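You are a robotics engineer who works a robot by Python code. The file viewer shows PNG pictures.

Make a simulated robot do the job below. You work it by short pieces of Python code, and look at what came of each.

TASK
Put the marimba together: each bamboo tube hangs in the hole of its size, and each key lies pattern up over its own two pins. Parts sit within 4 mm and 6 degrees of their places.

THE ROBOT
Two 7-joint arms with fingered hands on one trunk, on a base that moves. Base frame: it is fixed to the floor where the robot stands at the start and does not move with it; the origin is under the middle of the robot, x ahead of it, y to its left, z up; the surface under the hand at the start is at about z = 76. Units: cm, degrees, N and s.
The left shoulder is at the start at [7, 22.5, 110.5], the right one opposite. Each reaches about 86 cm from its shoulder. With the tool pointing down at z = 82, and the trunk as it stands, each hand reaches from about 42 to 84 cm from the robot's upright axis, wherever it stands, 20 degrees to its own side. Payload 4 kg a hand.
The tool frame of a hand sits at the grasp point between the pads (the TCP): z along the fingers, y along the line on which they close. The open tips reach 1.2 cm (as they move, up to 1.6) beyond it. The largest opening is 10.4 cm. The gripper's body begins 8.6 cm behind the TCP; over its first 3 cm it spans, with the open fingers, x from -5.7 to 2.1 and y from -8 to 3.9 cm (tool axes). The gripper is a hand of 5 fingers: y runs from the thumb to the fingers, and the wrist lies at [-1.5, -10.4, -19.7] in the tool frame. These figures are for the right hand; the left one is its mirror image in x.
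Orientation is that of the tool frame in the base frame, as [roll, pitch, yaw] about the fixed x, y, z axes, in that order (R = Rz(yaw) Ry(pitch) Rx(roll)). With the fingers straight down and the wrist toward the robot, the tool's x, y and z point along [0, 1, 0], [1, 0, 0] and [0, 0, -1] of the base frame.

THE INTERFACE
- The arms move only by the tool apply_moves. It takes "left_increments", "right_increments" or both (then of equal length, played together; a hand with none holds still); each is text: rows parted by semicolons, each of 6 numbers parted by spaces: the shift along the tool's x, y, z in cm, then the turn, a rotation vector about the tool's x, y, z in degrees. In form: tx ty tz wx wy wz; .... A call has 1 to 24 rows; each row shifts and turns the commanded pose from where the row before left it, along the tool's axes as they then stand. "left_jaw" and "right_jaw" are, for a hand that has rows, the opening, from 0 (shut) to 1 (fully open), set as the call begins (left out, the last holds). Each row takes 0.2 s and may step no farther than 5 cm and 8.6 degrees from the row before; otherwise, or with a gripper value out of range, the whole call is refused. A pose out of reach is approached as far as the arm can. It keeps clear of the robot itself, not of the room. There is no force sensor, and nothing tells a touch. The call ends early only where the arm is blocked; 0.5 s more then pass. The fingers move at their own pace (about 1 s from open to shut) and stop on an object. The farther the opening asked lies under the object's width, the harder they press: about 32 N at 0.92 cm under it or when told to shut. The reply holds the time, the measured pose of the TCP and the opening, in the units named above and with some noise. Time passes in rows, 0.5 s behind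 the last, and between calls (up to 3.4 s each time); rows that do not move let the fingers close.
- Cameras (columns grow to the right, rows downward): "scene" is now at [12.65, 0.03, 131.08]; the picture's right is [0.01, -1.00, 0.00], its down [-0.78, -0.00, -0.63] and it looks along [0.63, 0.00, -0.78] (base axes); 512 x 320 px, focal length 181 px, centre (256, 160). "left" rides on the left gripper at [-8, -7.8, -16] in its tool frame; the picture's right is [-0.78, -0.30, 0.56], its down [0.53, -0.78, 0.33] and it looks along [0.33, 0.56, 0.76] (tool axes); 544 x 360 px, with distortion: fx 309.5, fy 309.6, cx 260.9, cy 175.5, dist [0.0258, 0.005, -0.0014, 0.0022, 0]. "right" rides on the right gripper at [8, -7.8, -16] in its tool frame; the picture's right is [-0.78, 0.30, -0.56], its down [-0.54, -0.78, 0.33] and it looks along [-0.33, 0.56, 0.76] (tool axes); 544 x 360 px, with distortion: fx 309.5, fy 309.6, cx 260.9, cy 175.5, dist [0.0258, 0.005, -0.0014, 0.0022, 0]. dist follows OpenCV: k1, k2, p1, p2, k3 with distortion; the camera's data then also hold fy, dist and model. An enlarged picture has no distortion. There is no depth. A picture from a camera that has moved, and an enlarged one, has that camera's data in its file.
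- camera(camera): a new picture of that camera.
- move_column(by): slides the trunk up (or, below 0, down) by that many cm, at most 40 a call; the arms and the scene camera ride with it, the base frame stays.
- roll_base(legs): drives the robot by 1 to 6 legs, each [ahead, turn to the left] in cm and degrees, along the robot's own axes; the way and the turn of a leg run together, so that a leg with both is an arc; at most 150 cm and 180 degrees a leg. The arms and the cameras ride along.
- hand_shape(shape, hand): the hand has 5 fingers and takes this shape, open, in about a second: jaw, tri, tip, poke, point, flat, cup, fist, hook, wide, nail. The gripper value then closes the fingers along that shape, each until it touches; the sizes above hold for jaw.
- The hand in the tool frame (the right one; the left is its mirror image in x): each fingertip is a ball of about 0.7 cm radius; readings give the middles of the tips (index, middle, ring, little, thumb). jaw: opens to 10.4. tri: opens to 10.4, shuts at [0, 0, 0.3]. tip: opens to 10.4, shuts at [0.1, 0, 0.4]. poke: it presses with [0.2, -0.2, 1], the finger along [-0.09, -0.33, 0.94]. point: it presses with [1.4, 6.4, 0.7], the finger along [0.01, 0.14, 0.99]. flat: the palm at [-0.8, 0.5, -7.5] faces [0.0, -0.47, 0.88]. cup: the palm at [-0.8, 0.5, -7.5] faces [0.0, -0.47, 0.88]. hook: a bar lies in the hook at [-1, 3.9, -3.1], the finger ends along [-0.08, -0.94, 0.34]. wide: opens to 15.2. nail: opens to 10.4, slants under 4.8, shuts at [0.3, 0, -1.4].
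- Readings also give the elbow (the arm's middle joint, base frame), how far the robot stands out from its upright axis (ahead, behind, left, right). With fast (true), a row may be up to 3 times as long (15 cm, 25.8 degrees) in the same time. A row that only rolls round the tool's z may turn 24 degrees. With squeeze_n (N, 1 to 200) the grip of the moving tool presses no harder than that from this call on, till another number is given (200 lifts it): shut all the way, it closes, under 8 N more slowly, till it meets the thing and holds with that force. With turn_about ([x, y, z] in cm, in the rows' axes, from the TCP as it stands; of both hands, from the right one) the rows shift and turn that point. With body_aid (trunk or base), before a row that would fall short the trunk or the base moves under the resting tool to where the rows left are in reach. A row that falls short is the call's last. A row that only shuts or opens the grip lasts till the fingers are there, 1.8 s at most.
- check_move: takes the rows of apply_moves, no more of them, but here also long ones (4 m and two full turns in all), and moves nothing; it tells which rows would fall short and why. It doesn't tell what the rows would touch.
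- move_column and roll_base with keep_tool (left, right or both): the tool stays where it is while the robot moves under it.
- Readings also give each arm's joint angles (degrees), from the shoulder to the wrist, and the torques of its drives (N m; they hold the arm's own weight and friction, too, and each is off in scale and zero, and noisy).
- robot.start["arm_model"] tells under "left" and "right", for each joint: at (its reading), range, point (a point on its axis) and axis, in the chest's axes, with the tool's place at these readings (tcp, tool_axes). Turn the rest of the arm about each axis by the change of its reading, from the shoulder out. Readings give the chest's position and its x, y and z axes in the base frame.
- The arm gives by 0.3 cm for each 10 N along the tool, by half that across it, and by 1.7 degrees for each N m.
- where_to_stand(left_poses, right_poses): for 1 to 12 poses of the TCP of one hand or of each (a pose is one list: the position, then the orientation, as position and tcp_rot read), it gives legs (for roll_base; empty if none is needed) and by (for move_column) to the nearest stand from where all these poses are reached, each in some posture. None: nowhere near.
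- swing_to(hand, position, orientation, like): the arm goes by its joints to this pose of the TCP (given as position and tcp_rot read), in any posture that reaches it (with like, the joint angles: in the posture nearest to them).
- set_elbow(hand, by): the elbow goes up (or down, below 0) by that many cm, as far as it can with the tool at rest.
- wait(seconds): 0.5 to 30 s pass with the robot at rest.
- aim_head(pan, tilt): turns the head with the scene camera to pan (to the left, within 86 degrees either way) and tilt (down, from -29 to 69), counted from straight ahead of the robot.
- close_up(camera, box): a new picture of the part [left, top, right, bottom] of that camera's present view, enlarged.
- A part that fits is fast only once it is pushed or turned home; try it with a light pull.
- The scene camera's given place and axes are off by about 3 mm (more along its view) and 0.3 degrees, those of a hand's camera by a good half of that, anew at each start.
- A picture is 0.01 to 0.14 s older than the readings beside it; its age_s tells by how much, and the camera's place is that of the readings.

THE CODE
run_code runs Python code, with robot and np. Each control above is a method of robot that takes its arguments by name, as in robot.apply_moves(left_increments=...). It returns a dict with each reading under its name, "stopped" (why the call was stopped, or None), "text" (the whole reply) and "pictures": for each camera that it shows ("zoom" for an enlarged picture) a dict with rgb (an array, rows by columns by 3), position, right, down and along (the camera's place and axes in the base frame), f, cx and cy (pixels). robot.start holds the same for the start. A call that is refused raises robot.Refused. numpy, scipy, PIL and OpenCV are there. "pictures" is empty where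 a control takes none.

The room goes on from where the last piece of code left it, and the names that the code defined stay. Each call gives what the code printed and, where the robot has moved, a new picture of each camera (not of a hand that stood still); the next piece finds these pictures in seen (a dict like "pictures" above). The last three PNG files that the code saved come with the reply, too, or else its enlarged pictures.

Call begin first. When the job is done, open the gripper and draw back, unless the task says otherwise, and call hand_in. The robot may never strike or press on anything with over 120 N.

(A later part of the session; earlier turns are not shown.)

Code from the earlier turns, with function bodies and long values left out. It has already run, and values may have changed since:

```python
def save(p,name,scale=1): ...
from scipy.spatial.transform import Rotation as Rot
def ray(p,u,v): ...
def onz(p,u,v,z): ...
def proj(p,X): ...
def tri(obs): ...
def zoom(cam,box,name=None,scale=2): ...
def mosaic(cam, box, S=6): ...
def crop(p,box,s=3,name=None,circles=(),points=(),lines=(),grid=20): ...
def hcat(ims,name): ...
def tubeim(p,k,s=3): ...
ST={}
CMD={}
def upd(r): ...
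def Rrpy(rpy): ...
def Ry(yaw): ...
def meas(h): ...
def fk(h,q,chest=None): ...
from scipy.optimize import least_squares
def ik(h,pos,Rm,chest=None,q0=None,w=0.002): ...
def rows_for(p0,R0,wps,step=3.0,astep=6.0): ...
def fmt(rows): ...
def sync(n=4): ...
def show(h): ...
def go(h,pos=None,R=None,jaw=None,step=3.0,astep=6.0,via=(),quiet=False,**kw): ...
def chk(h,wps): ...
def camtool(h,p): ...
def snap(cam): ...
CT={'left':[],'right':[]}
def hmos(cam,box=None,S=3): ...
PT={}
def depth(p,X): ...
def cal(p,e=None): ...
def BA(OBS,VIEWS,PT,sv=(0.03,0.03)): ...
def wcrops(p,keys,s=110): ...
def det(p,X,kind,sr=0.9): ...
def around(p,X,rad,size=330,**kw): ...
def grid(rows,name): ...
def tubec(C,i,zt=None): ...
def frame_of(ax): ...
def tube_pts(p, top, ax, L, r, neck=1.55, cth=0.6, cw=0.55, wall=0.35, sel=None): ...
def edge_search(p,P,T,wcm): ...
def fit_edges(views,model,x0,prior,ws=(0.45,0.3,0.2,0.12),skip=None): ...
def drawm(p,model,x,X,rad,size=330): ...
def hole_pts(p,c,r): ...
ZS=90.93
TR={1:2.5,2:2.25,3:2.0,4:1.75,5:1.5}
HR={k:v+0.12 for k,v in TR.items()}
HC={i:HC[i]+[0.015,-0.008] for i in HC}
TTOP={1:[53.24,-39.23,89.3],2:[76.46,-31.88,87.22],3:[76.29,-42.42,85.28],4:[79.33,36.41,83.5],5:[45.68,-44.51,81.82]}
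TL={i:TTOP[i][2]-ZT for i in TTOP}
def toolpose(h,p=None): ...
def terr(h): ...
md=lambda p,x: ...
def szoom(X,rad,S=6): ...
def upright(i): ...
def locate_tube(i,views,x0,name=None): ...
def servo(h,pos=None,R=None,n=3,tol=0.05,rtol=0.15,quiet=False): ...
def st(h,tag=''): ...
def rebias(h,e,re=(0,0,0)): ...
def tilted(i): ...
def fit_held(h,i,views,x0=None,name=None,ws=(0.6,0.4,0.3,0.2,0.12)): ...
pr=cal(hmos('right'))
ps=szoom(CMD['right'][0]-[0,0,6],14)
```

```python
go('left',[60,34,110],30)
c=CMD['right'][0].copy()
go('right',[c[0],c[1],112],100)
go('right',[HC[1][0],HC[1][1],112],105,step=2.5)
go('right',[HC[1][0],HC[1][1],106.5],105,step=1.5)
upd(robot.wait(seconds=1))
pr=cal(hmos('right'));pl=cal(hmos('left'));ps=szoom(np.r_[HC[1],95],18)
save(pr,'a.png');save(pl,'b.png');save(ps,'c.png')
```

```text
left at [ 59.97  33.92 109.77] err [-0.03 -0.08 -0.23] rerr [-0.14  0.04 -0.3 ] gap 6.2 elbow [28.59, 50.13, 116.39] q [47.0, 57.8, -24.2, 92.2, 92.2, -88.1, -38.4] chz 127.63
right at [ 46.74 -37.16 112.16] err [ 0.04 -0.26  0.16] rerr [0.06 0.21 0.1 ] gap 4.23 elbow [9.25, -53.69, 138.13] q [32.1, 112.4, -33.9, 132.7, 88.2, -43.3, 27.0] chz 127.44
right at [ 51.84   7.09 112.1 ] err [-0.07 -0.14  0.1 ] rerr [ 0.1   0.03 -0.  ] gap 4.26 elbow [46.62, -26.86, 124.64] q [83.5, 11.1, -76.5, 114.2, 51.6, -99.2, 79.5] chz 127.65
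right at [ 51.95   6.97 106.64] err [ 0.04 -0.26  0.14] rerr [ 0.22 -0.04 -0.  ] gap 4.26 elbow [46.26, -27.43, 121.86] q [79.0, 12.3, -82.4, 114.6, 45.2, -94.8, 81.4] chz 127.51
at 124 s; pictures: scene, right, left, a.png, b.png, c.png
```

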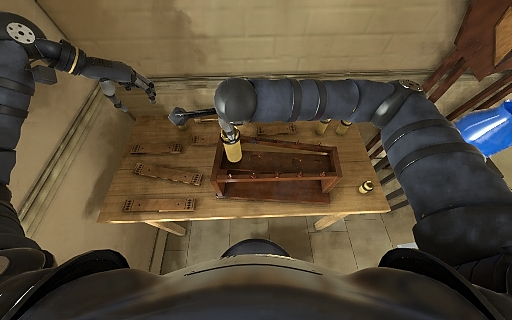

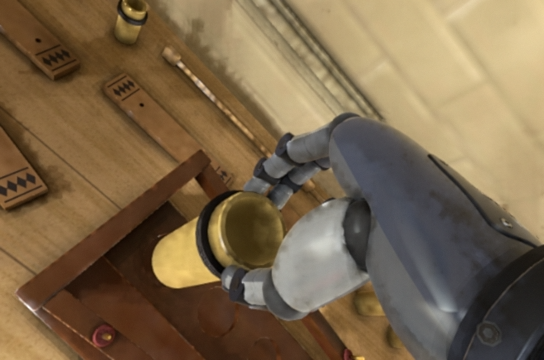

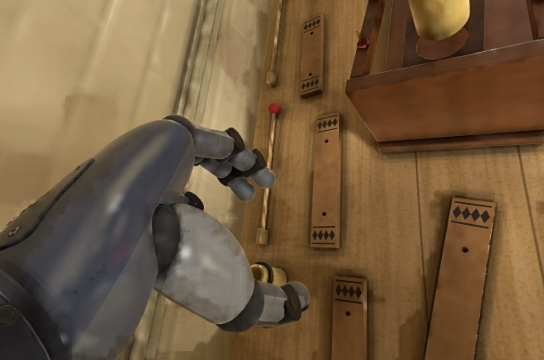

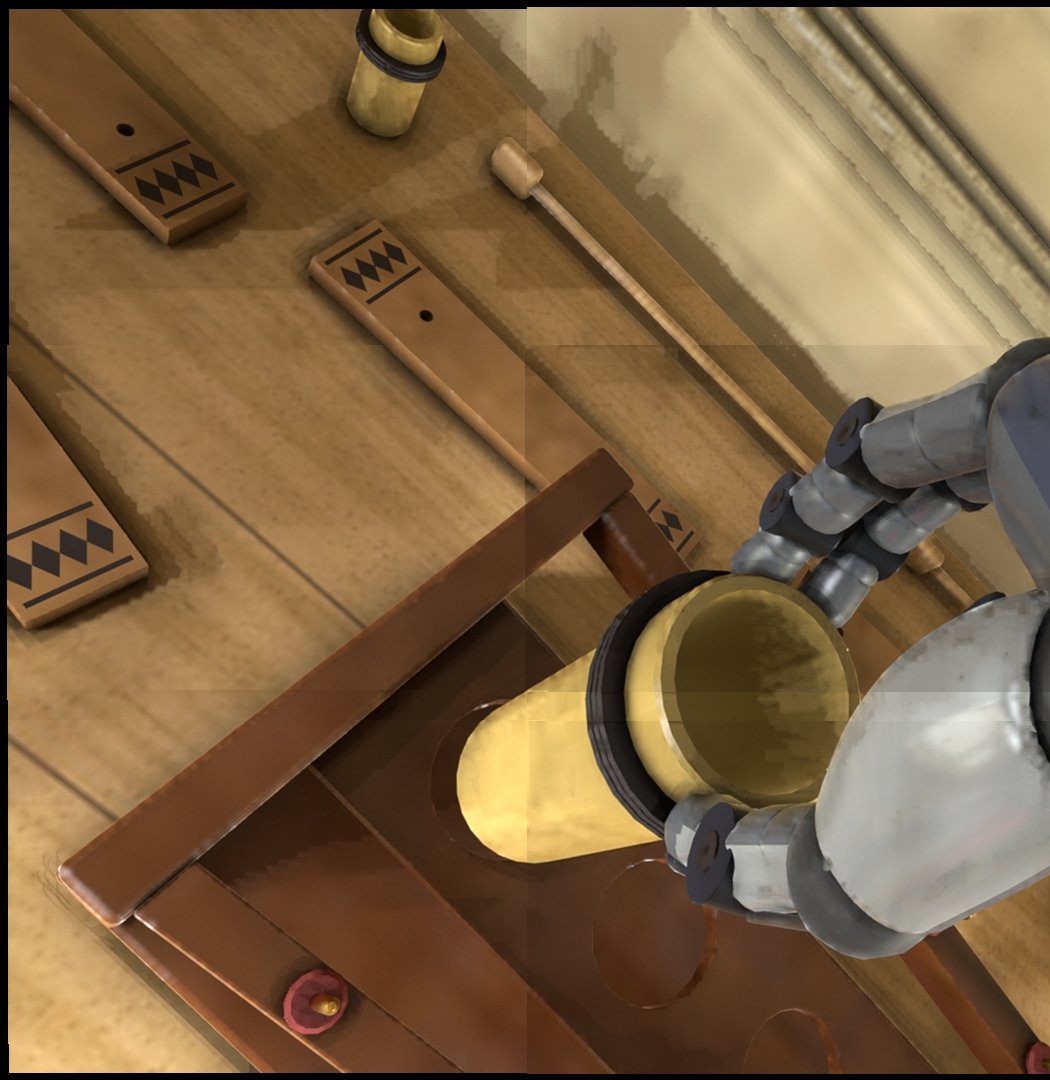

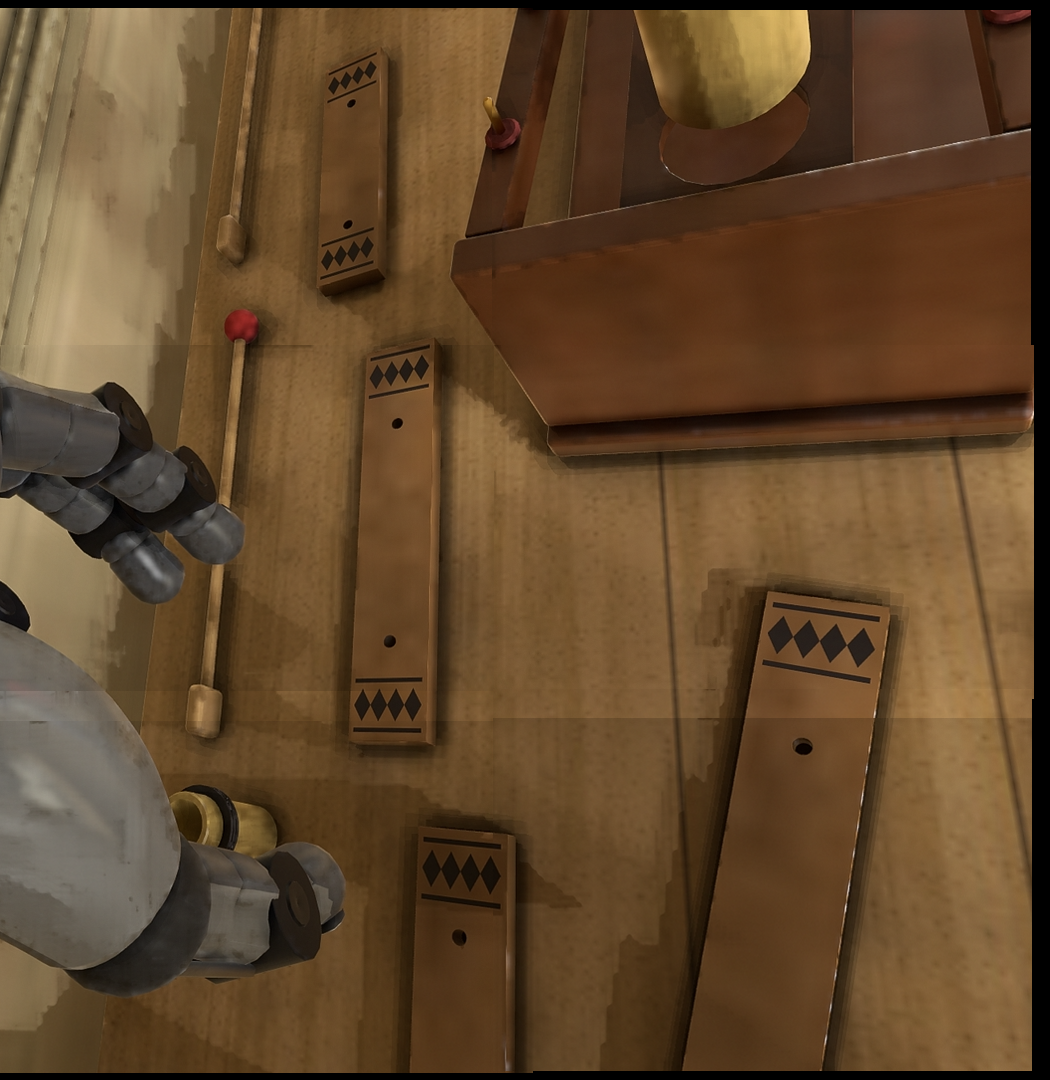

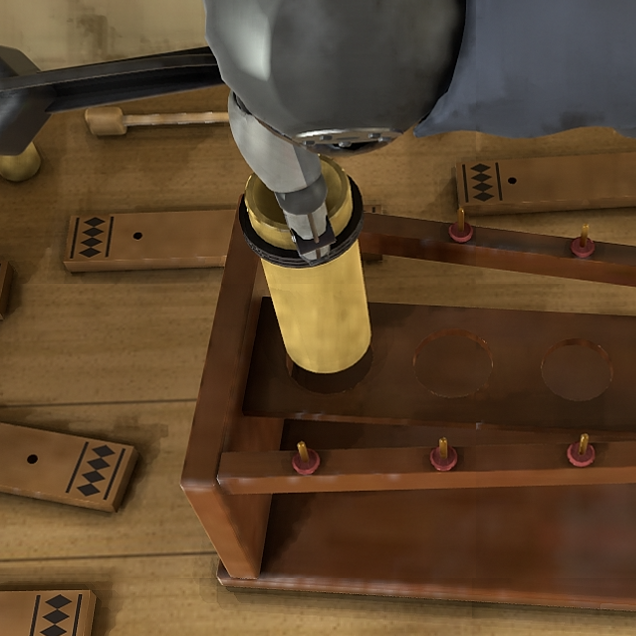

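```python
LM={k:PT[k].copy() for k in PT}   # landmarks that still stand
def refine(p,sig=None,verbose=True):
    sig=((0.03,0.04) if p['cam']=='scene' else (0.09,0.1)) if sig is None else sig
    ob=[]
    for k,X in LM.items():
        d=det(p,X,k[0],0.5)
        if d is None: continue
        if k[0]=='w' and not 1.5<d[1]<2.05: continue
        if np.linalg.norm(d[0]-proj(p,X)[0])*depth(p,X)/p['f']>0.45: continue
        ob.append((k,X,d[0]))
    q=dict(p);q['cald']=False
    if not ob: return p
    XX=np.array([o[1] for o in ob]);UV=np.array([o[2] for o in ob])
    f=lambda e:np.r_[((proj(cal(q,e),XX)-UV)/0.6).ravel(),e/np.repeat(sig,3)]
    s=least_squares(f,np.zeros(6),loss='soft_l1')
    if verbose: print('  refine',p['cam'],[o[0] for o in ob],s.x,'rms %.2f'%(0.6*np.sqrt(np.mean(s.fun[:-6]**2))))
    return cal(q,s.x)
def Rw(rv): return Rot.from_rotvec(rv,degrees=True).as_matrix()
go('left',[60,27,108],Rw([-18,0,0])@Ry(28));upd(robot.wait(seconds=0.5))
pl=cal(hmos('left'))
vs=[refine(pr),refine(pl),refine(ps)]
x,bot=fit_held('right',1,vs,x0=np.r_[CMD['right'][0]+[-0.2,-0.1,0.5],0,0],name='a');print('offset',bot[:2]-HC[1],bot[2]-ZS)
x,bot=fit_held('right',1,vs[1:],x0=x);print('offset',bot[:2]-HC[1],bot[2]-ZS)
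x,bot=fit_held('right',1,vs[::2],x0=x);print('offset',bot[:2]-HC[1],bot[2]-ZS)
```

```text
left at [ 60.1   27.06 107.93] err [ 0.1   0.06 -0.07] rerr [ 0.11  0.01 -0.04] gap 6.2 elbow [27.9, 48.52, 112.44] q [38.0, 53.1, -20.0, 92.6, 102.0, -78.1, -39.6] chz 127.51
  refine right ['wf1', 'kC2', 'kD1'] [-0.16 -0.09  0.03 -0.02  0.    0.08] rms 0.17
  refine left ['wb1', 'wf2', 'wb2', 'wf3', 'wb5', 'kD1', 'kD2', 'kE1', 'kE2'] [-0.05 -0.04 -0.08  0.09 -0.06  0.13] rms 0.25
  refine scene ['wf1', 'wf2', 'wb2', 'wf3', 'wb3', 'kB2', 'kD1', 'kE1'] [-0. -0. -0.  0.  0.  0.] rms 0.16
tube 1 top [ 51.69   7.15 106.82] tilt deg [0.33 0.4 ] bottom [51.61  7.05 93.52] res 0.019 292
offset [-0.3  -0.17] 2.5948750755045893
tube 1 top [ 51.7    7.13 106.82] tilt deg [0.36 0.38] bottom [51.61  7.04 93.52] res 0.019 201
offset [-0.3  -0.18] 2.588860127738215
tube 1 top [ 51.69   7.15 106.81] tilt deg [0.35 0.38] bottom [51.61  7.06 93.51] res 0.018 189
offset [-0.31 -0.17] 2.58077125155107
at 126 s; pictures: scene, left, a.png
```

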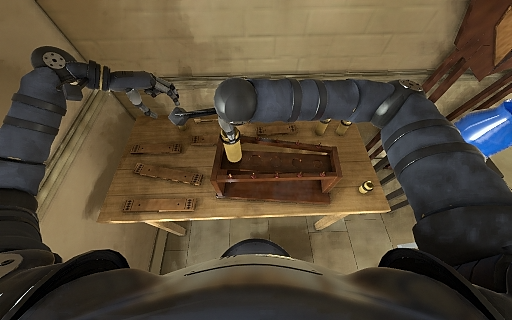

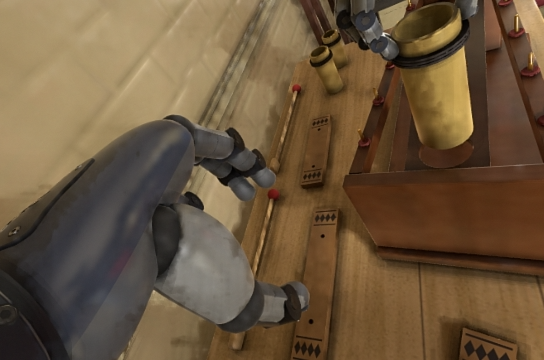

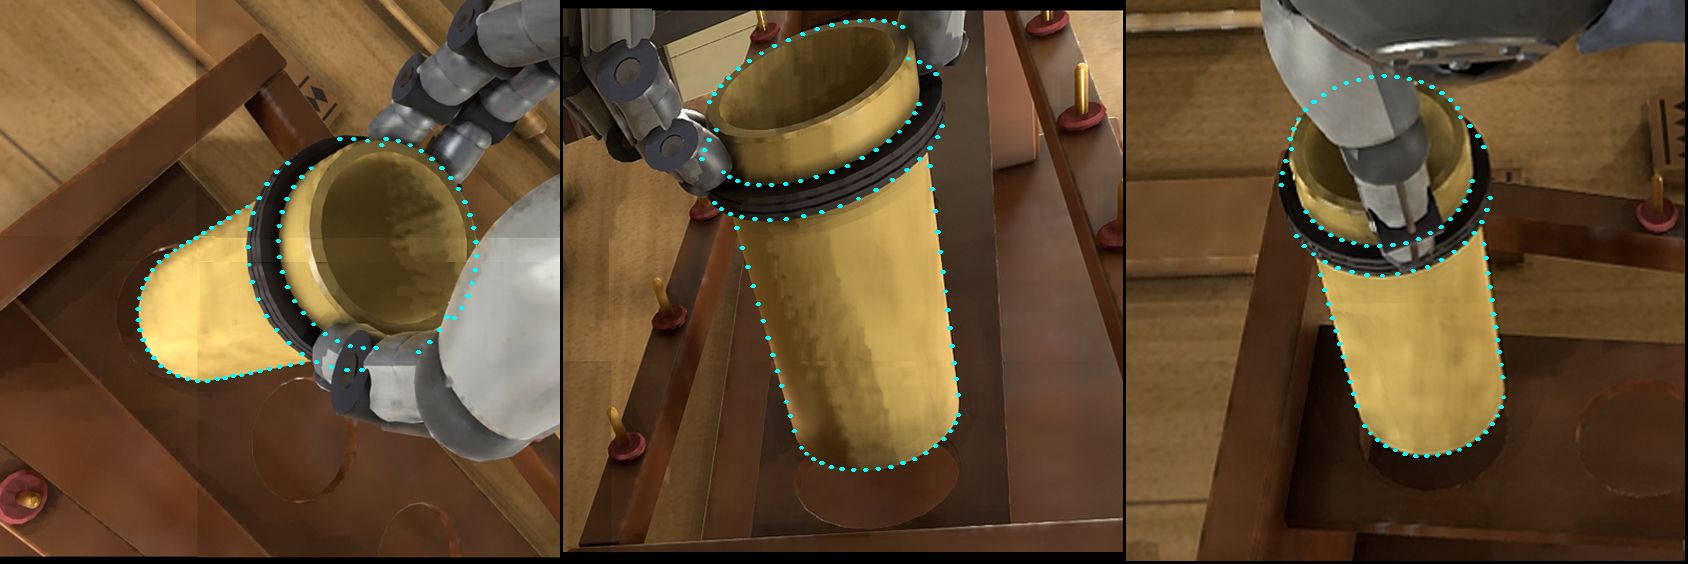

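```python
def views3(X,cams=('right','left','scene'),rad=18,verbose=False):
    upd(robot.wait(seconds=0.5))
    return [refine(szoom(X,rad) if c=='scene' else cal(hmos(c)),verbose=verbose) for c in cams]
HS={}
def meas_tube(h,i,name='a',cams=('right','left','scene'),x0=None,ws=(0.4,0.3,0.2,0.12)):
    vs=views3(np.r_[HC[i],95],cams)
    if x0 is None: x0=HS['x']+np.r_[CMD[h][0]-HS['cmd'],0,0]
    # points under the shelf are hidden
    x,e,n=fit_edges(vs,tilted(i),x0,np.array([1,1,1,.05,.05]),ws=ws,skip=lambda iv,p,P,K:P[:,2]<ZS+0.1)
    ax=np.array([x[3],x[4],1]);bot=x[:3]-ax/np.linalg.norm(ax)*TL[i]
    at=x[:2]-x[3:5]*(x[2]-ZS)
    print('tube',i,'top',x[:3],'tilt',np.degrees(x[3:5]),'axis off at shelf',at-HC[i],'foot over shelf %.2f'%(bot[2]-ZS),'collar over shelf %.2f'%(x[2]-2.15-ZS),'res %.3f'%e,n)
    HS.update(x=x,cmd=CMD[h][0].copy(),vs=vs)
    if name: grid([[around(v,(x[:3]+np.r_[HC[i],ZS])/2,4.5+(x[2]-ZS)*0.35,560,circles=[(a,0) for a in (lambda r:r[0][r[3]&(r[0][:,2]>ZS)])(tilted(i)(v,x))]+[(np.r_[HC[i],ZS],HR[i],(255,0,255))]) for v in vs]],name)
    return x
def move_tube(h,i,foot,step=0.6,gain=1.0):
    x=HS['x'];top=x[:3]+CMD[h][0]-HS['cmd']
    zt=ZS+foot+TL[i];want=np.r_[HC[i]+x[3:5]*(zt-ZS),zt]
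    d=want-top;print('move',d)
    go(h,CMD[h][0]+d,step=step,quiet=True)
x,bot=fit_held('right',1,vs,x0=x);HS.update(x=x,cmd=CMD['right'][0].copy())
move_tube('right',1,0.6);meas_tube('right',1);
```

```text
tube 1 top [ 51.69   7.15 106.83] tilt deg [0.33 0.4 ] bottom [51.61  7.05 93.53] res 0.019 293
move [ 0.3   0.18 -2.  ]
tube 1 top [ 51.99   7.37 104.78] tilt [0.31 0.49] axis off at shelf [0.   0.02] foot over shelf 0.55 collar over shelf 11.70 res 0.020 294
at 127 s; pictures: scene, right, a.png
```

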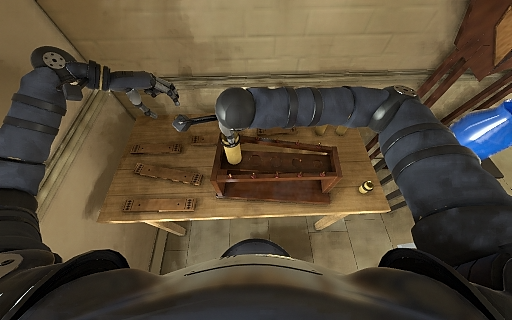

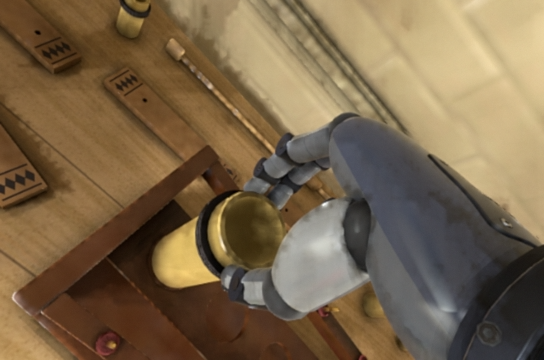

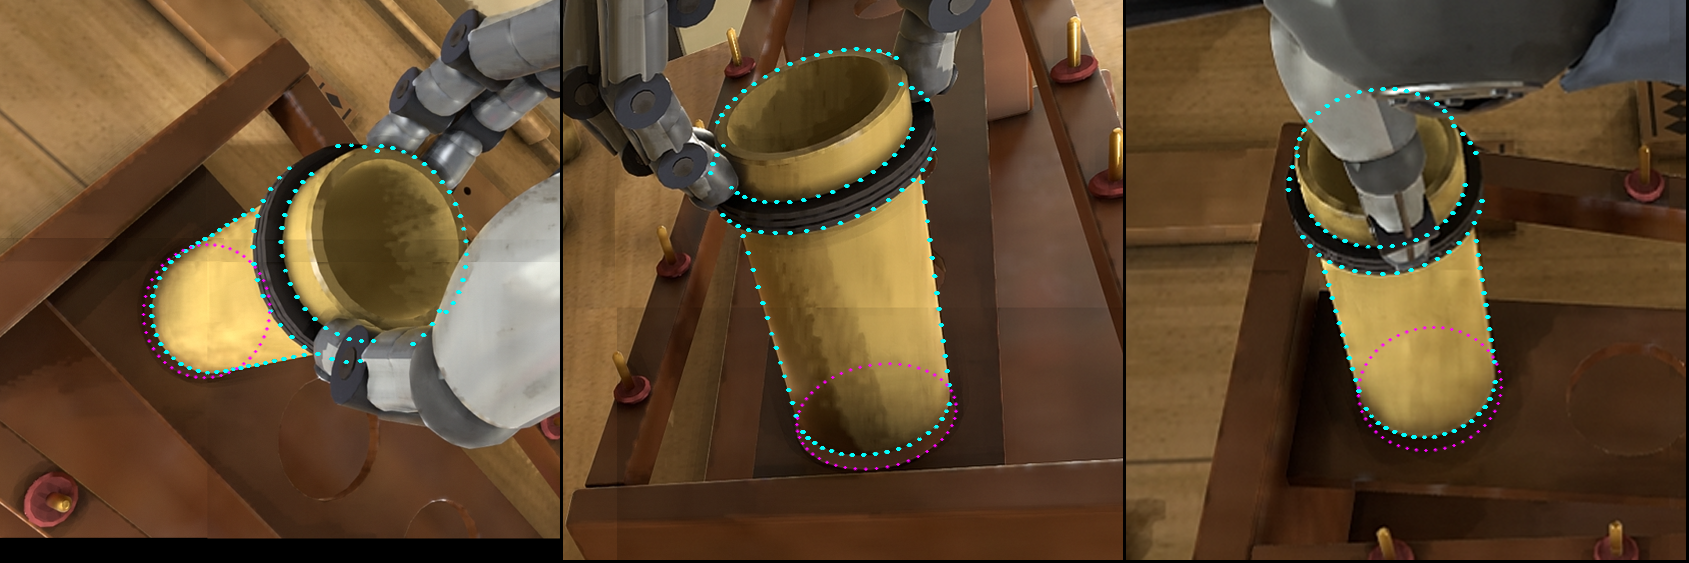

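```python
move_tube('right',1,-1.0,step=0.3);x=meas_tube('right',1);show('right')
if abs(x[2]-TL[1]-ZS+1.0)<0.2:
    move_tube('right',1,-6.0,step=0.6);x=meas_tube('right',1,'b');show('right')
```

```text
move [-0.01 -0.04 -1.55]
tube 1 top [ 51.94   7.32 103.26] tilt [-0.04  0.99] axis off at shelf [ 0.04 -0.12] foot over shelf -0.97 collar over shelf 10.18 res 0.023 224
right pos [52.08, 7.24, 103.03] rot [180.0, -0.2, 105.0] gap 4.17 elbow [45.62, -27.9, 119.83] q [75.6, 12.5, -85.5, 113.4, 40.7, -92.0, 81.7] chest [6.99, 0.04, 127.5]
move [-0.03  0.03 -5.03]
tube 1 top [52.1   7.35 98.14] tilt [0.22 0.59] axis off at shelf [0.16 0.05] foot over shelf -6.09 collar over shelf 5.06 res 0.027 182
right pos [52.28, 7.25, 97.98] rot [180.0, -0.2, 105.0] gap 4.16 elbow [44.88, -28.07, 117.31] q [71.5, 12.9, -90.4, 110.9, 34.9, -87.2, 83.0] chest [6.99, -0.12, 127.34]
at 132 s; pictures: scene, right, a.png, b.png
```

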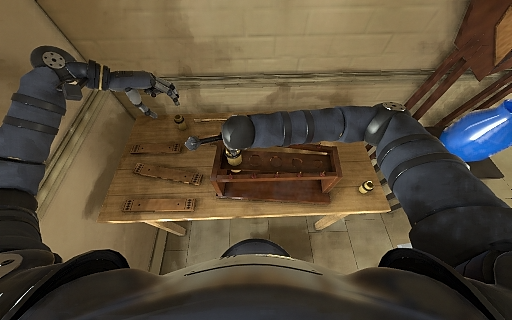

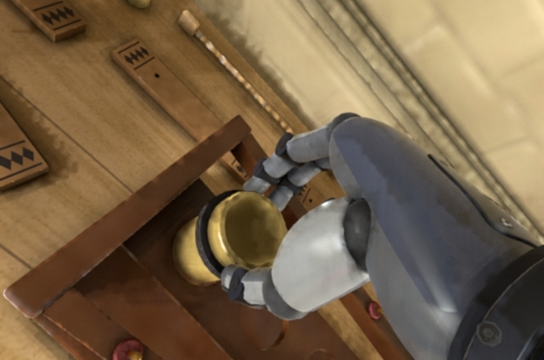

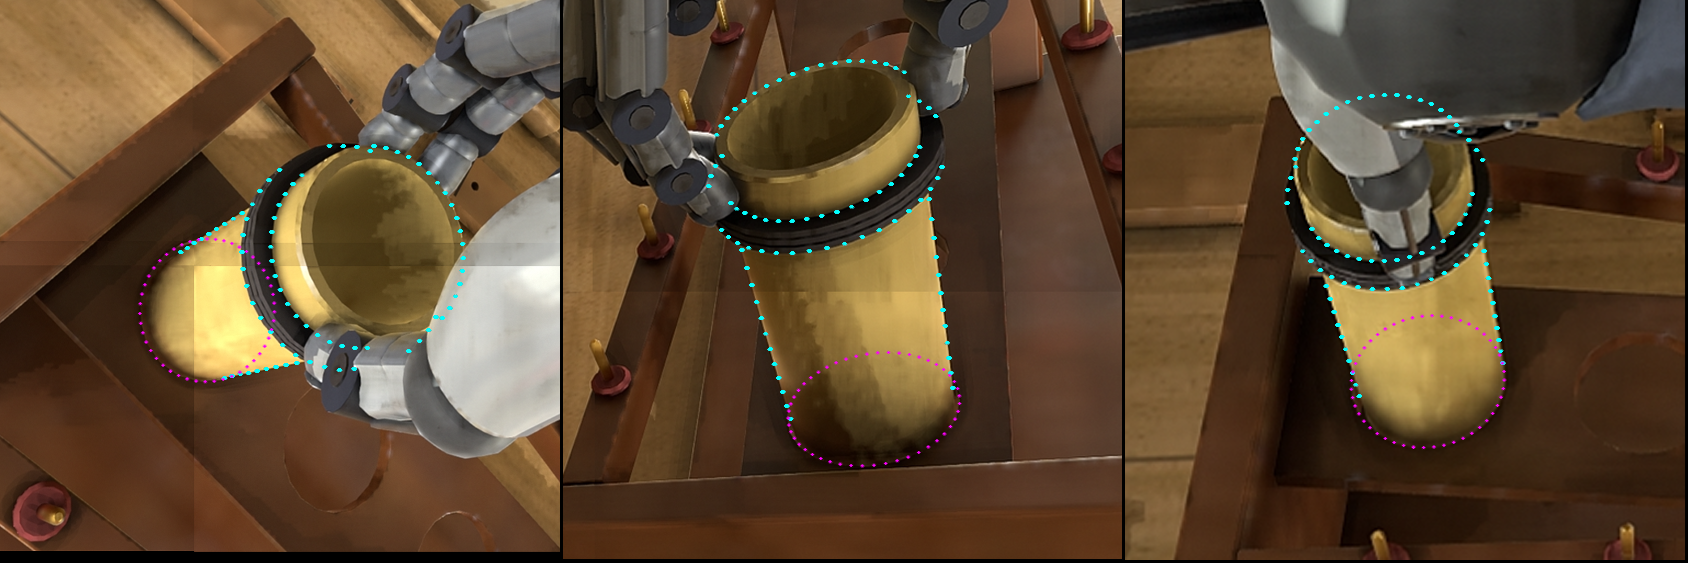

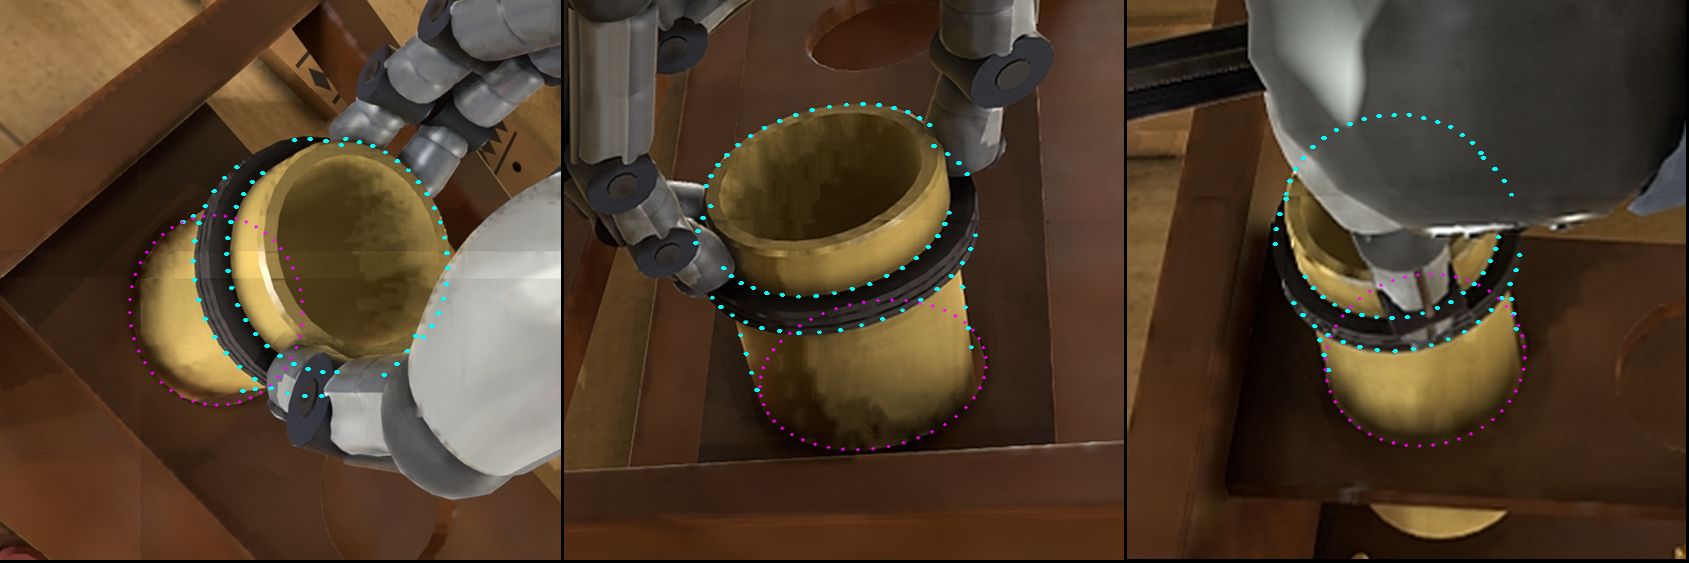

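```python
move_tube('right',1,-6.3,step=0.3)
HS['x'][3:5]*=0.5
move_tube('right',1,-TL[1]+2.15+0.7,step=0.6);x=meas_tube('right',1,'b');show('right')
```

```text
move [-0.16 -0.06 -0.21]
move [-0.02 -0.06 -4.15]
tube 1 top [51.82  7.11 93.8 ] tilt [-0.21 -0.35] axis off at shelf [-0.08 -0.1 ] foot over shelf -10.43 collar over shelf 0.72 res 0.029 154
right pos [51.99, 7.1, 93.63] rot [180.0, -0.2, 105.0] gap 4.16 elbow [43.94, -27.85, 115.19] q [67.9, 13.3, -94.5, 108.7, 29.7, -83.3, 84.6] chest [6.95, 0.12, 127.61]
at 135 s; pictures: scene, right, b.png
```

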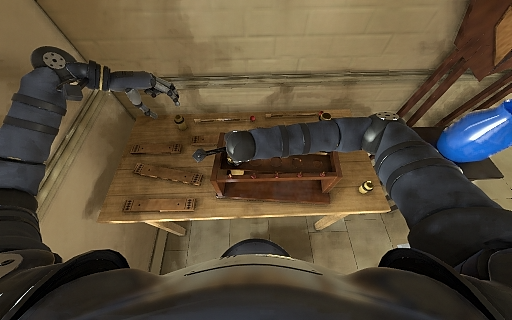

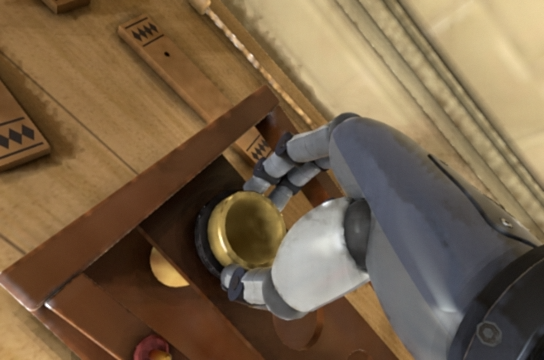

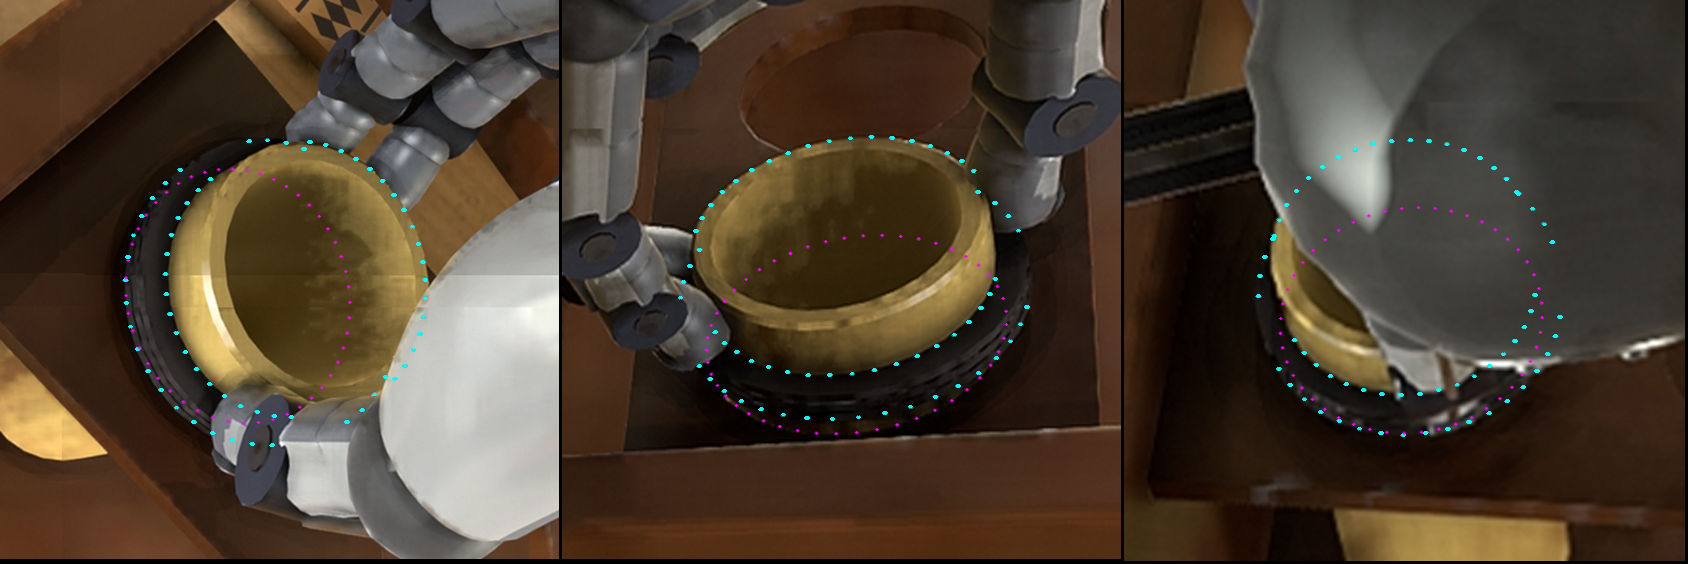

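```python
def release_tube(h,i,up=10):
    HS['x'][3:5]=0
    move_tube(h,i,-TL[i]+2.15,step=0.25)
    go(h,jaw=(2*TR[i]+0.9)/10.4);print(ST[h+'_fingertips'])
    go(h,CMD[h][0]+[0,0,2.5],step=0.8,quiet=True)
    go(h,CMD[h][0]+[0,0,up-2.5],step=2)
    vs=views3(np.r_[HC[i],95],(h,'scene'))
    x,e,n=fit_edges(vs,tilted(i),np.r_[HC[i],ZS+2.15,0,0],np.array([1,1,1,.02,.02]),ws=(0.3,0.2,0.12),skip=lambda iv,p,P,K:P[:,2]<ZS+0.05)
    print('seated: off',x[:2]-HC[i],'top',x[2],'tilt',np.degrees(x[3:]))
    grid([[around(v,np.r_[HC[i],ZS+1],9,700) for v in vs]],'a')
release_tube('right',1)
```

```text
move [ 0.09  0.12 -0.72]
right at [52.06  7.29 93.03] err [-0.02 -0.11  0.18] rerr [0.19 0.05 0.  ] gap 6.04 elbow [43.96, -28.03, 115.02] q [67.3, 12.8, -94.8, 107.7, 29.0, -82.8, 84.6] chz 127.61
[[0.79, 3.64, 0.43], [-0.88, 3.65, 0.38], [-2.47, -0.72, -5.56], [-3.6, -0.81, -6.27], [-0.04, -3.8, 0.25]]
right at [ 52.02   7.24 102.76] err [-0.06 -0.16 -0.09] rerr [ 0.1   0.03 -0.  ] gap 6.04 elbow [45.8, -27.52, 119.2] q [75.4, 12.4, -85.7, 113.3, 40.4, -91.9, 81.8] chz 127.62
seated: off [-0.02  0.13] top 93.0987491401937 tilt [-0.27 -0.26]
at 140 s; pictures: scene, right, a.png
```

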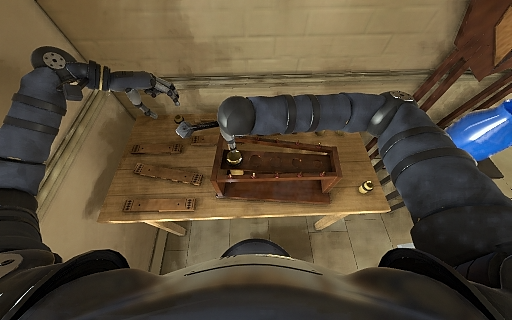

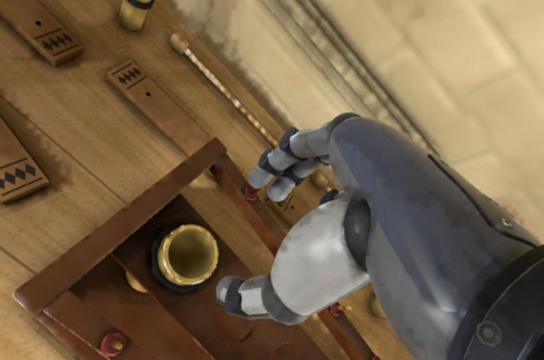

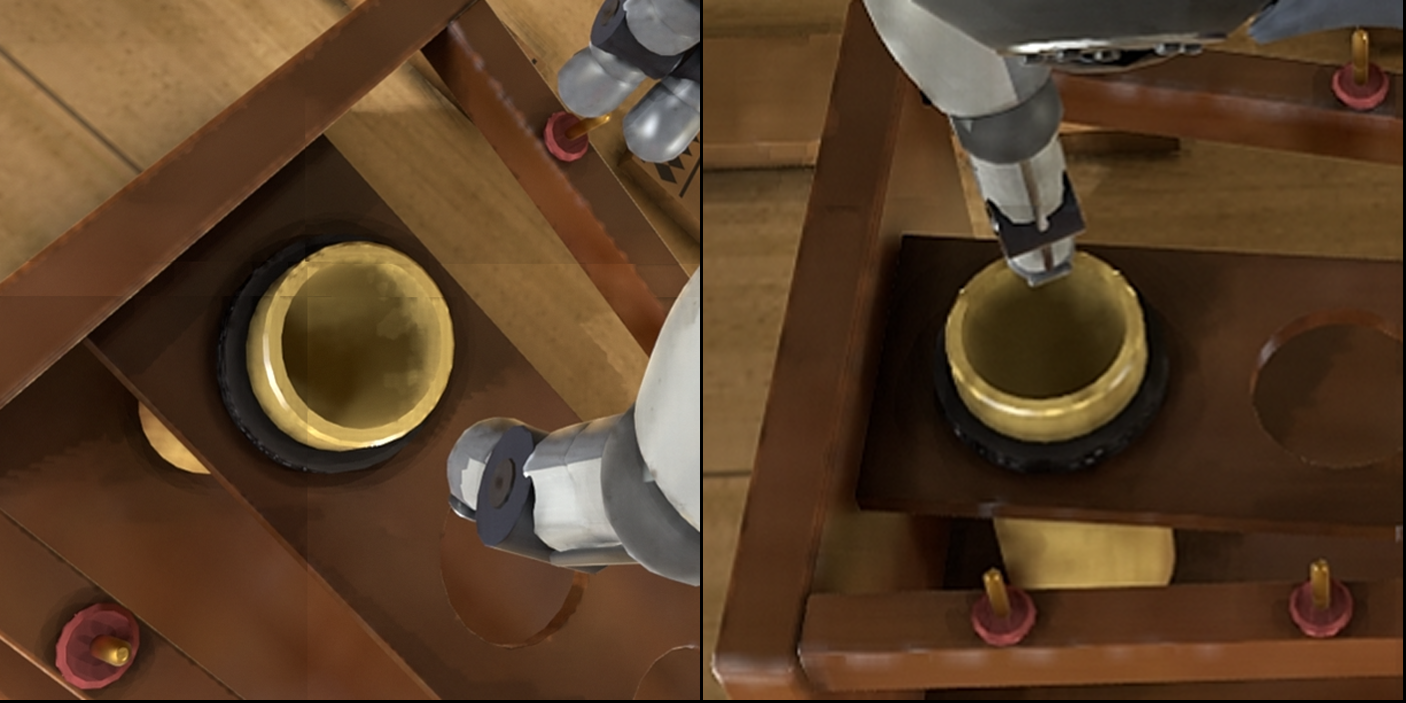

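```python
def resync(h,gain=0.6):
    upd(robot.wait(seconds=0.5))
    p=snap(h);CT[h].append(camtool(h,p));t,Rm=toolpose(h,p);t2,R2=meas(h)
    e=(0.6*t+0.4*t2)-CMD[h][0];re=np.degrees(0.6*Rot.from_matrix(Rm@CMD[h][1].T).as_rotvec()+0.4*Rot.from_matrix(R2@CMD[h][1].T).as_rotvec())
    print('  resync',h,e,re);rebias(h,gain*e,0.5*gain*re)
def hover_tube(h,i,yaw):
    T=np.array(TTOP[i],float)
    go(h,T+[0,0,4],yaw,jaw=(2*TR[i]+2.2)/10.4,step=2);resync(h);go(h,T+[0,0,3.2],yaw,quiet=True);upd(robot.wait(seconds=0.5))
    pr=cal(hmos(h));ps=szoom(T-[0,0,TL[i]/2],14)
    x=locate_tube(i,[pr,ps],T,'a');print('moved by',x-T)
    xr=fit_edges([pr],upright(i),x,np.array([1,1,.15]),ws=(0.2,0.12))[0]
    t,Rm=toolpose(h,None);print('hand-only fit',xr,'hand err by sight',t-(xr-x)-CMD[h][0])
    HS['grip']=CMD[h][0]+(xr-t)
    return x
go('right',[55,-10,108],100);go('right',[76.4,-31.9,102],85)
x=hover_tube('right',2,85)
```

```text
right at [ 55.02 -10.02 107.95] err [ 0.02 -0.02 -0.05] rerr [ 0.12 -0.08  0.2 ] gap 6.04 elbow [38.86, -43.51, 122.87] q [78.0, 43.1, -77.0, 126.7, 50.7, -86.5, 70.3] chz 127.76
right at [ 76.48 -32.1  102.02] err [ 0.08 -0.2   0.02] rerr [ 0.1  -0.01  0.3 ] gap 6.04 elbow [37.36, -44.97, 121.89] q [75.0, 46.3, -75.6, 74.6, 57.8, -59.7, 37.4] chz 127.72
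right at [ 76.32 -32.08  91.16] err [-0.14 -0.2  -0.06] rerr [ 0.09 -0.11  0.2 ] gap 6.78 elbow [37.45, -43.34, 117.76] q [66.1, 42.8, -78.8, 67.4, 52.5, -47.6, 40.3] chz 127.54
  resync right [-0.01 -0.25 -0.01] [ 0.07 -0.09  0.13]
tube 2 [ 76.31 -31.9   87.35] res 0.037 199
moved by [-0.15 -0.02  0.13]
hand-only fit [ 76.34 -31.97  87.23] hand err by sight [-0.06 -0.01  0.09]
at 148 s; pictures: scene, right, a.png
```

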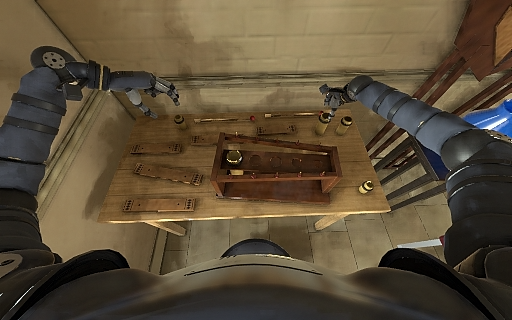

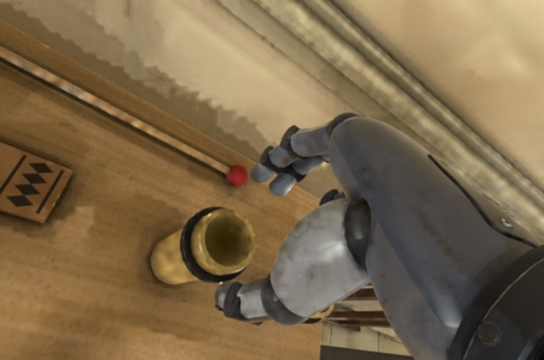

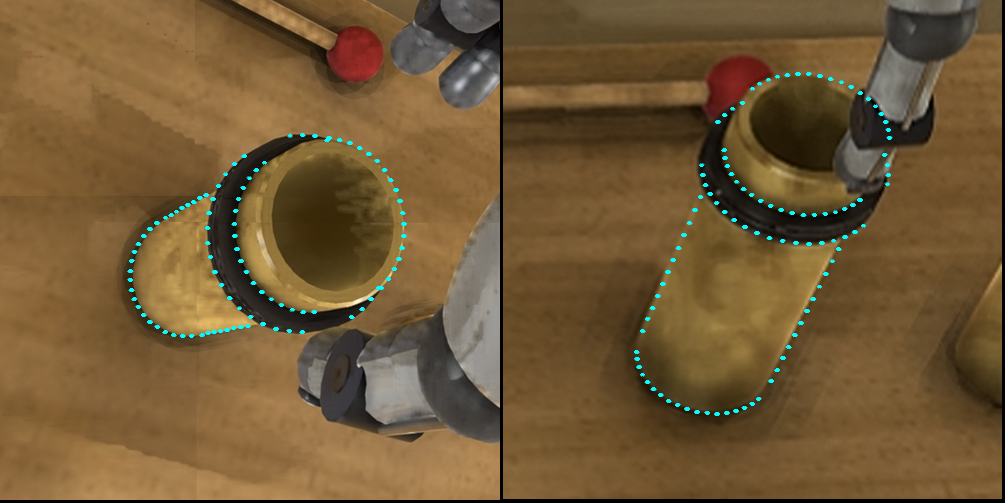

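```python
def grip_tube(h,i):
    g=HS['grip']+CMD[h][1][:,1]*0.1+[0,0,-0.27]
    go(h,g,step=0.9)
    go(h,jaw=(2*TR[i]+0.7)/10.4,squeeze_n=12,quiet=True)
    go(h,jaw=0.0,squeeze_n=12,quiet=True)
    go(h,CMD[h][0]+[0,0,2],step=0.7);print(ST[h+'_fingertips'])
    pr=cal(hmos(h));ps=szoom(CMD[h][0]-[0,0,TL[i]/2],14)
    x,bot=fit_held(h,i,[pr,ps],name='b')
    HS['rel']=x[:3]-CMD[h][0]
    return x,bot
x,bot=grip_tube('right',2)
assert bot[2]>77.5
def carry_tube(h,i,yaw,via=()):
    c=CMD[h][0].copy();z=99+TL[i]
    go(h,[c[0],c[1],z],step=2.5,quiet=True)
    go(h,[HC[i][0],HC[i][1],z],yaw,step=2.5,via=[(np.r_[a,z],b) for a,b in via])
    go(h,[HC[i][0],HC[i][1],ZS+2.5+TL[i]],yaw,step=1.5)
carry_tube('right',2,105)
meas_tube('right',2,x0=np.r_[CMD['right'][0]+[-0.15,-0.1,0.3],0,0],ws=(0.6,0.4,0.3,0.2,0.12));
```

```text
right at [ 76.65 -31.82  86.93] err [ 0.17  0.08 -0.06] rerr [ 0.2  -0.02  0.2 ] gap 6.78 elbow [37.94, -42.08, 115.85] q [63.3, 39.7, -80.7, 61.8, 51.3, -42.2, 40.9] chz 127.58
right at [ 76.68 -31.98  88.99] err [ 0.2  -0.08 -0.  ] rerr [ 0.09 -0.11  0.2 ] gap 3.75 elbow [37.82, -43.01, 116.78] q [64.7, 41.1, -79.9, 64.4, 51.7, -44.6, 40.8] chz 127.58
[[0.86, 2.43, 0.44], [-0.82, 2.72, 0.45], [-2.46, -0.53, -6.42], [-3.63, -0.51, -6.97], [0.0, -2.76, 0.3]]
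tube 2 top [ 76.48 -32.01  89.29] tilt deg [ 0.63 -0.94] bottom [ 76.35 -31.83  78.07] res 0.022 196
right at [ 51.49  -0.28 110.25] err [ 0.07 -0.09  0.03] rerr [-0.19 -0.05  0.1 ] gap 3.71 elbow [44.33, -34.72, 124.68] q [82.7, 25.4, -79.3, 124.7, 51.9, -94.2, 78.7] chz 128.07
right at [ 51.39  -0.33 104.56] err [-0.03 -0.14 -0.09] rerr [-0.12  0.07  0.1 ] gap 3.76 elbow [43.44, -35.28, 120.58] q [77.1, 26.2, -84.0, 124.7, 44.0, -90.8, 79.7] chz 127.61
tube 2 top [ 51.39  -0.36 104.89] tilt [1.14 0.23] axis off at shelf [-0.3  -0.22] foot over shelf 2.74 collar over shelf 11.81 res 0.016 269
at 160 s; pictures: scene, right, b.png, a.png
```

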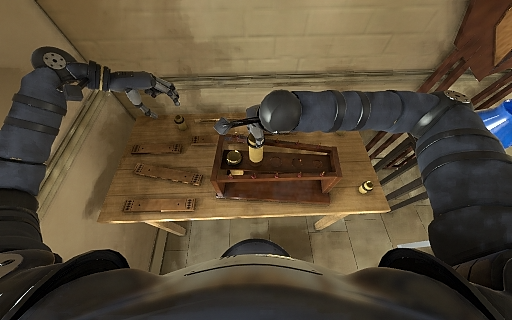

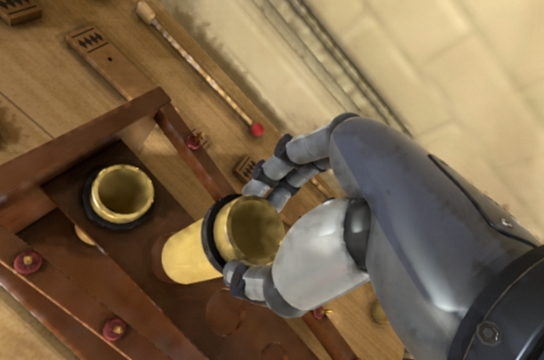

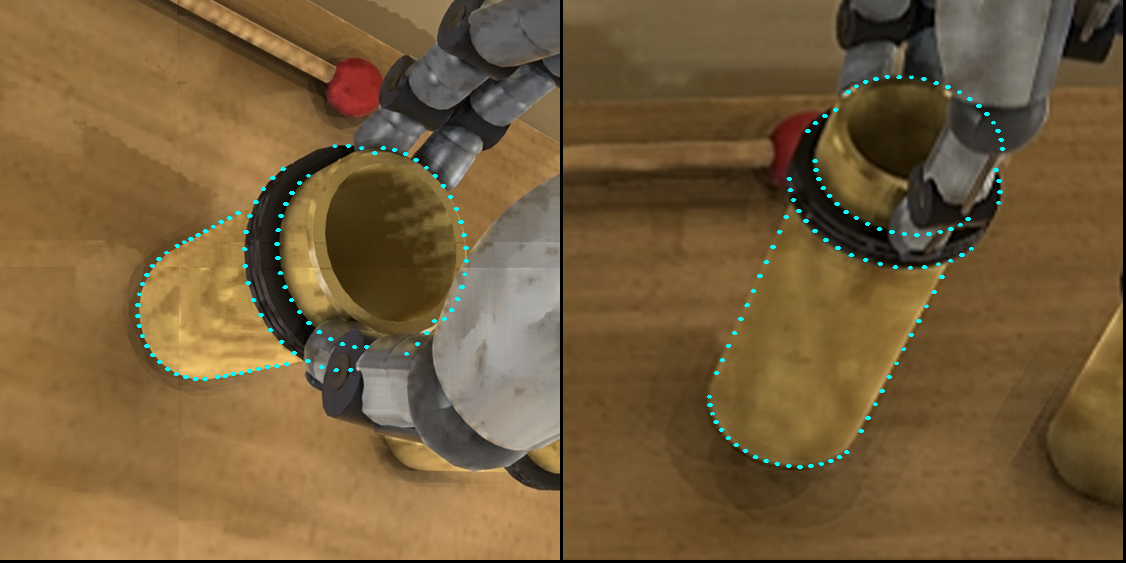

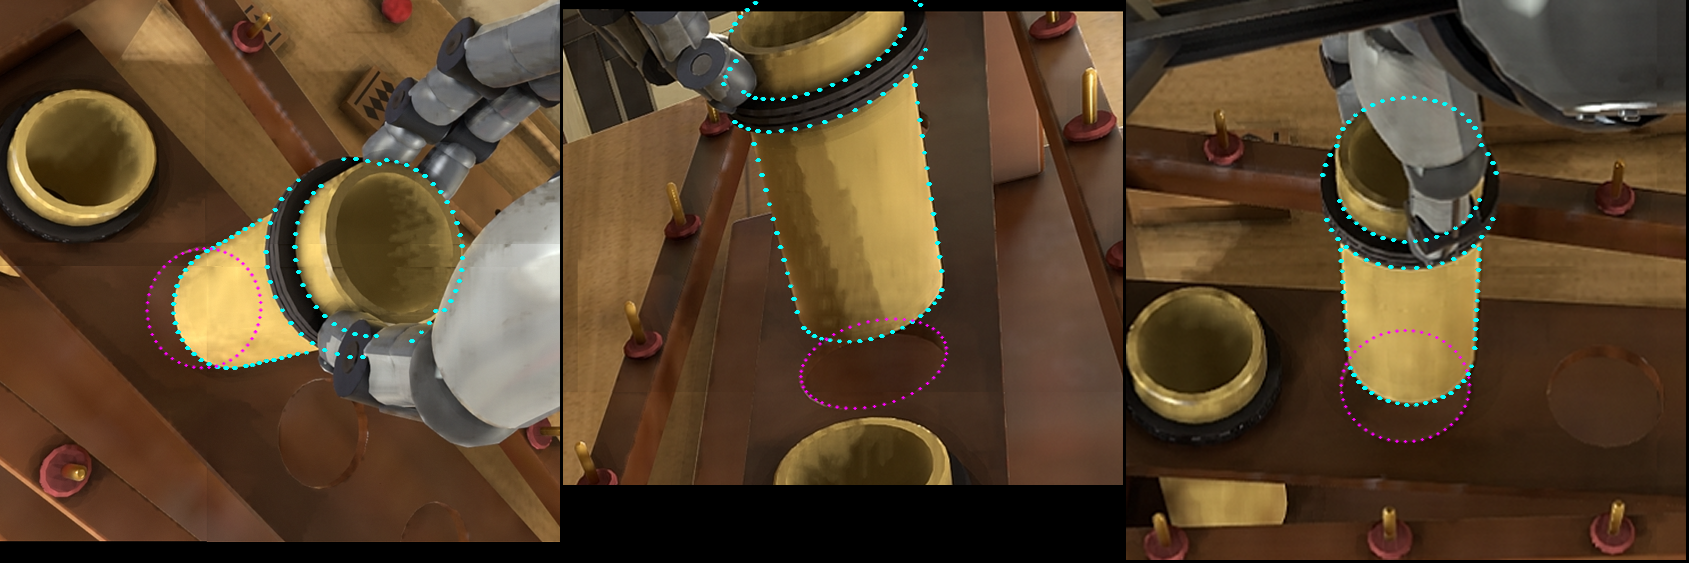

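```python
def untilt(h):
    x=HS['x'];rv=np.degrees(np.array([x[4],-x[3],0]))
    go(h,None,Rw(rv)@CMD[h][1],quiet=True);HS['x'][3:5]=0
def insert_tube(h,i,cams=('right','left','scene')):
    untilt(h);move_tube(h,i,0.7);x=meas_tube(h,i,None,cams)
    for k in range(3):
        off=x[:2]-x[3:5]*(x[2]-ZS)-HC[i]
        if np.linalg.norm(off)<0.07: break
        move_tube(h,i,0.55-0.1*k);x=meas_tube(h,i,None,cams)
    else: print('not centred');return False
    x=meas_tube(h,i,'c',cams)
    tl=x[3:5].copy()
    move_tube(h,i,-1.0,step=0.3);x=meas_tube(h,i,None,cams)
    if abs(x[2]-TL[i]-ZS+1.0)>0.25: print('did not go in');return False
    end=-TL[i]+2.15+0.7
    for f in ([(end-1)/2,end] if end<-5 else [end]):
        HS['x'][3:5]=tl*0.5
        move_tube(h,i,f,step=0.5);x=meas_tube(h,i,'b',cams)
        if abs(x[2]-TL[i]-ZS-f)>0.3: print('stuck');return False
    return True
print(insert_tube('right',2))
```

```text
move [ 0.03  0.17 -2.04]
tube 2 top [ 51.35  -0.02 102.91] tilt [-0.38 -0.29] axis off at shelf [0.01 0.24] foot over shelf 0.76 collar over shelf 9.83 res 0.019 286
move [-0.01 -0.24 -0.21]
tube 2 top [ 51.38  -0.21 102.68] tilt [-0.43 -0.26] axis off at shelf [0.05 0.04] foot over shelf 0.53 collar over shelf 9.60 res 0.020 285
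tube 2 top [ 51.37  -0.2  102.68] tilt [-0.45 -0.28] axis off at shelf [0.05 0.05] foot over shelf 0.53 collar over shelf 9.60 res 0.018 287
move [-0.03 -0.04 -1.53]
tube 2 top [ 51.42  -0.34 101.2 ] tilt [ 0.5  -1.48] axis off at shelf [-0.09  0.12] foot over shelf -0.95 collar over shelf 8.12 res 0.020 230
move [-0.02  0.13 -3.74]
tube 2 top [51.34 -0.14 97.37] tilt [ 0.25 -0.86] axis off at shelf [-0.1   0.15] foot over shelf -4.78 collar over shelf 4.29 res 0.024 184
move [ 0.06 -0.06 -3.59]
tube 2 top [51.39 -0.28 93.71] tilt [0.29 1.01] axis off at shelf [-0.04 -0.13] foot over shelf -8.43 collar over shelf 0.63 res 0.034 172
True
at 171 s; pictures: scene, right, c.png, b.png
```

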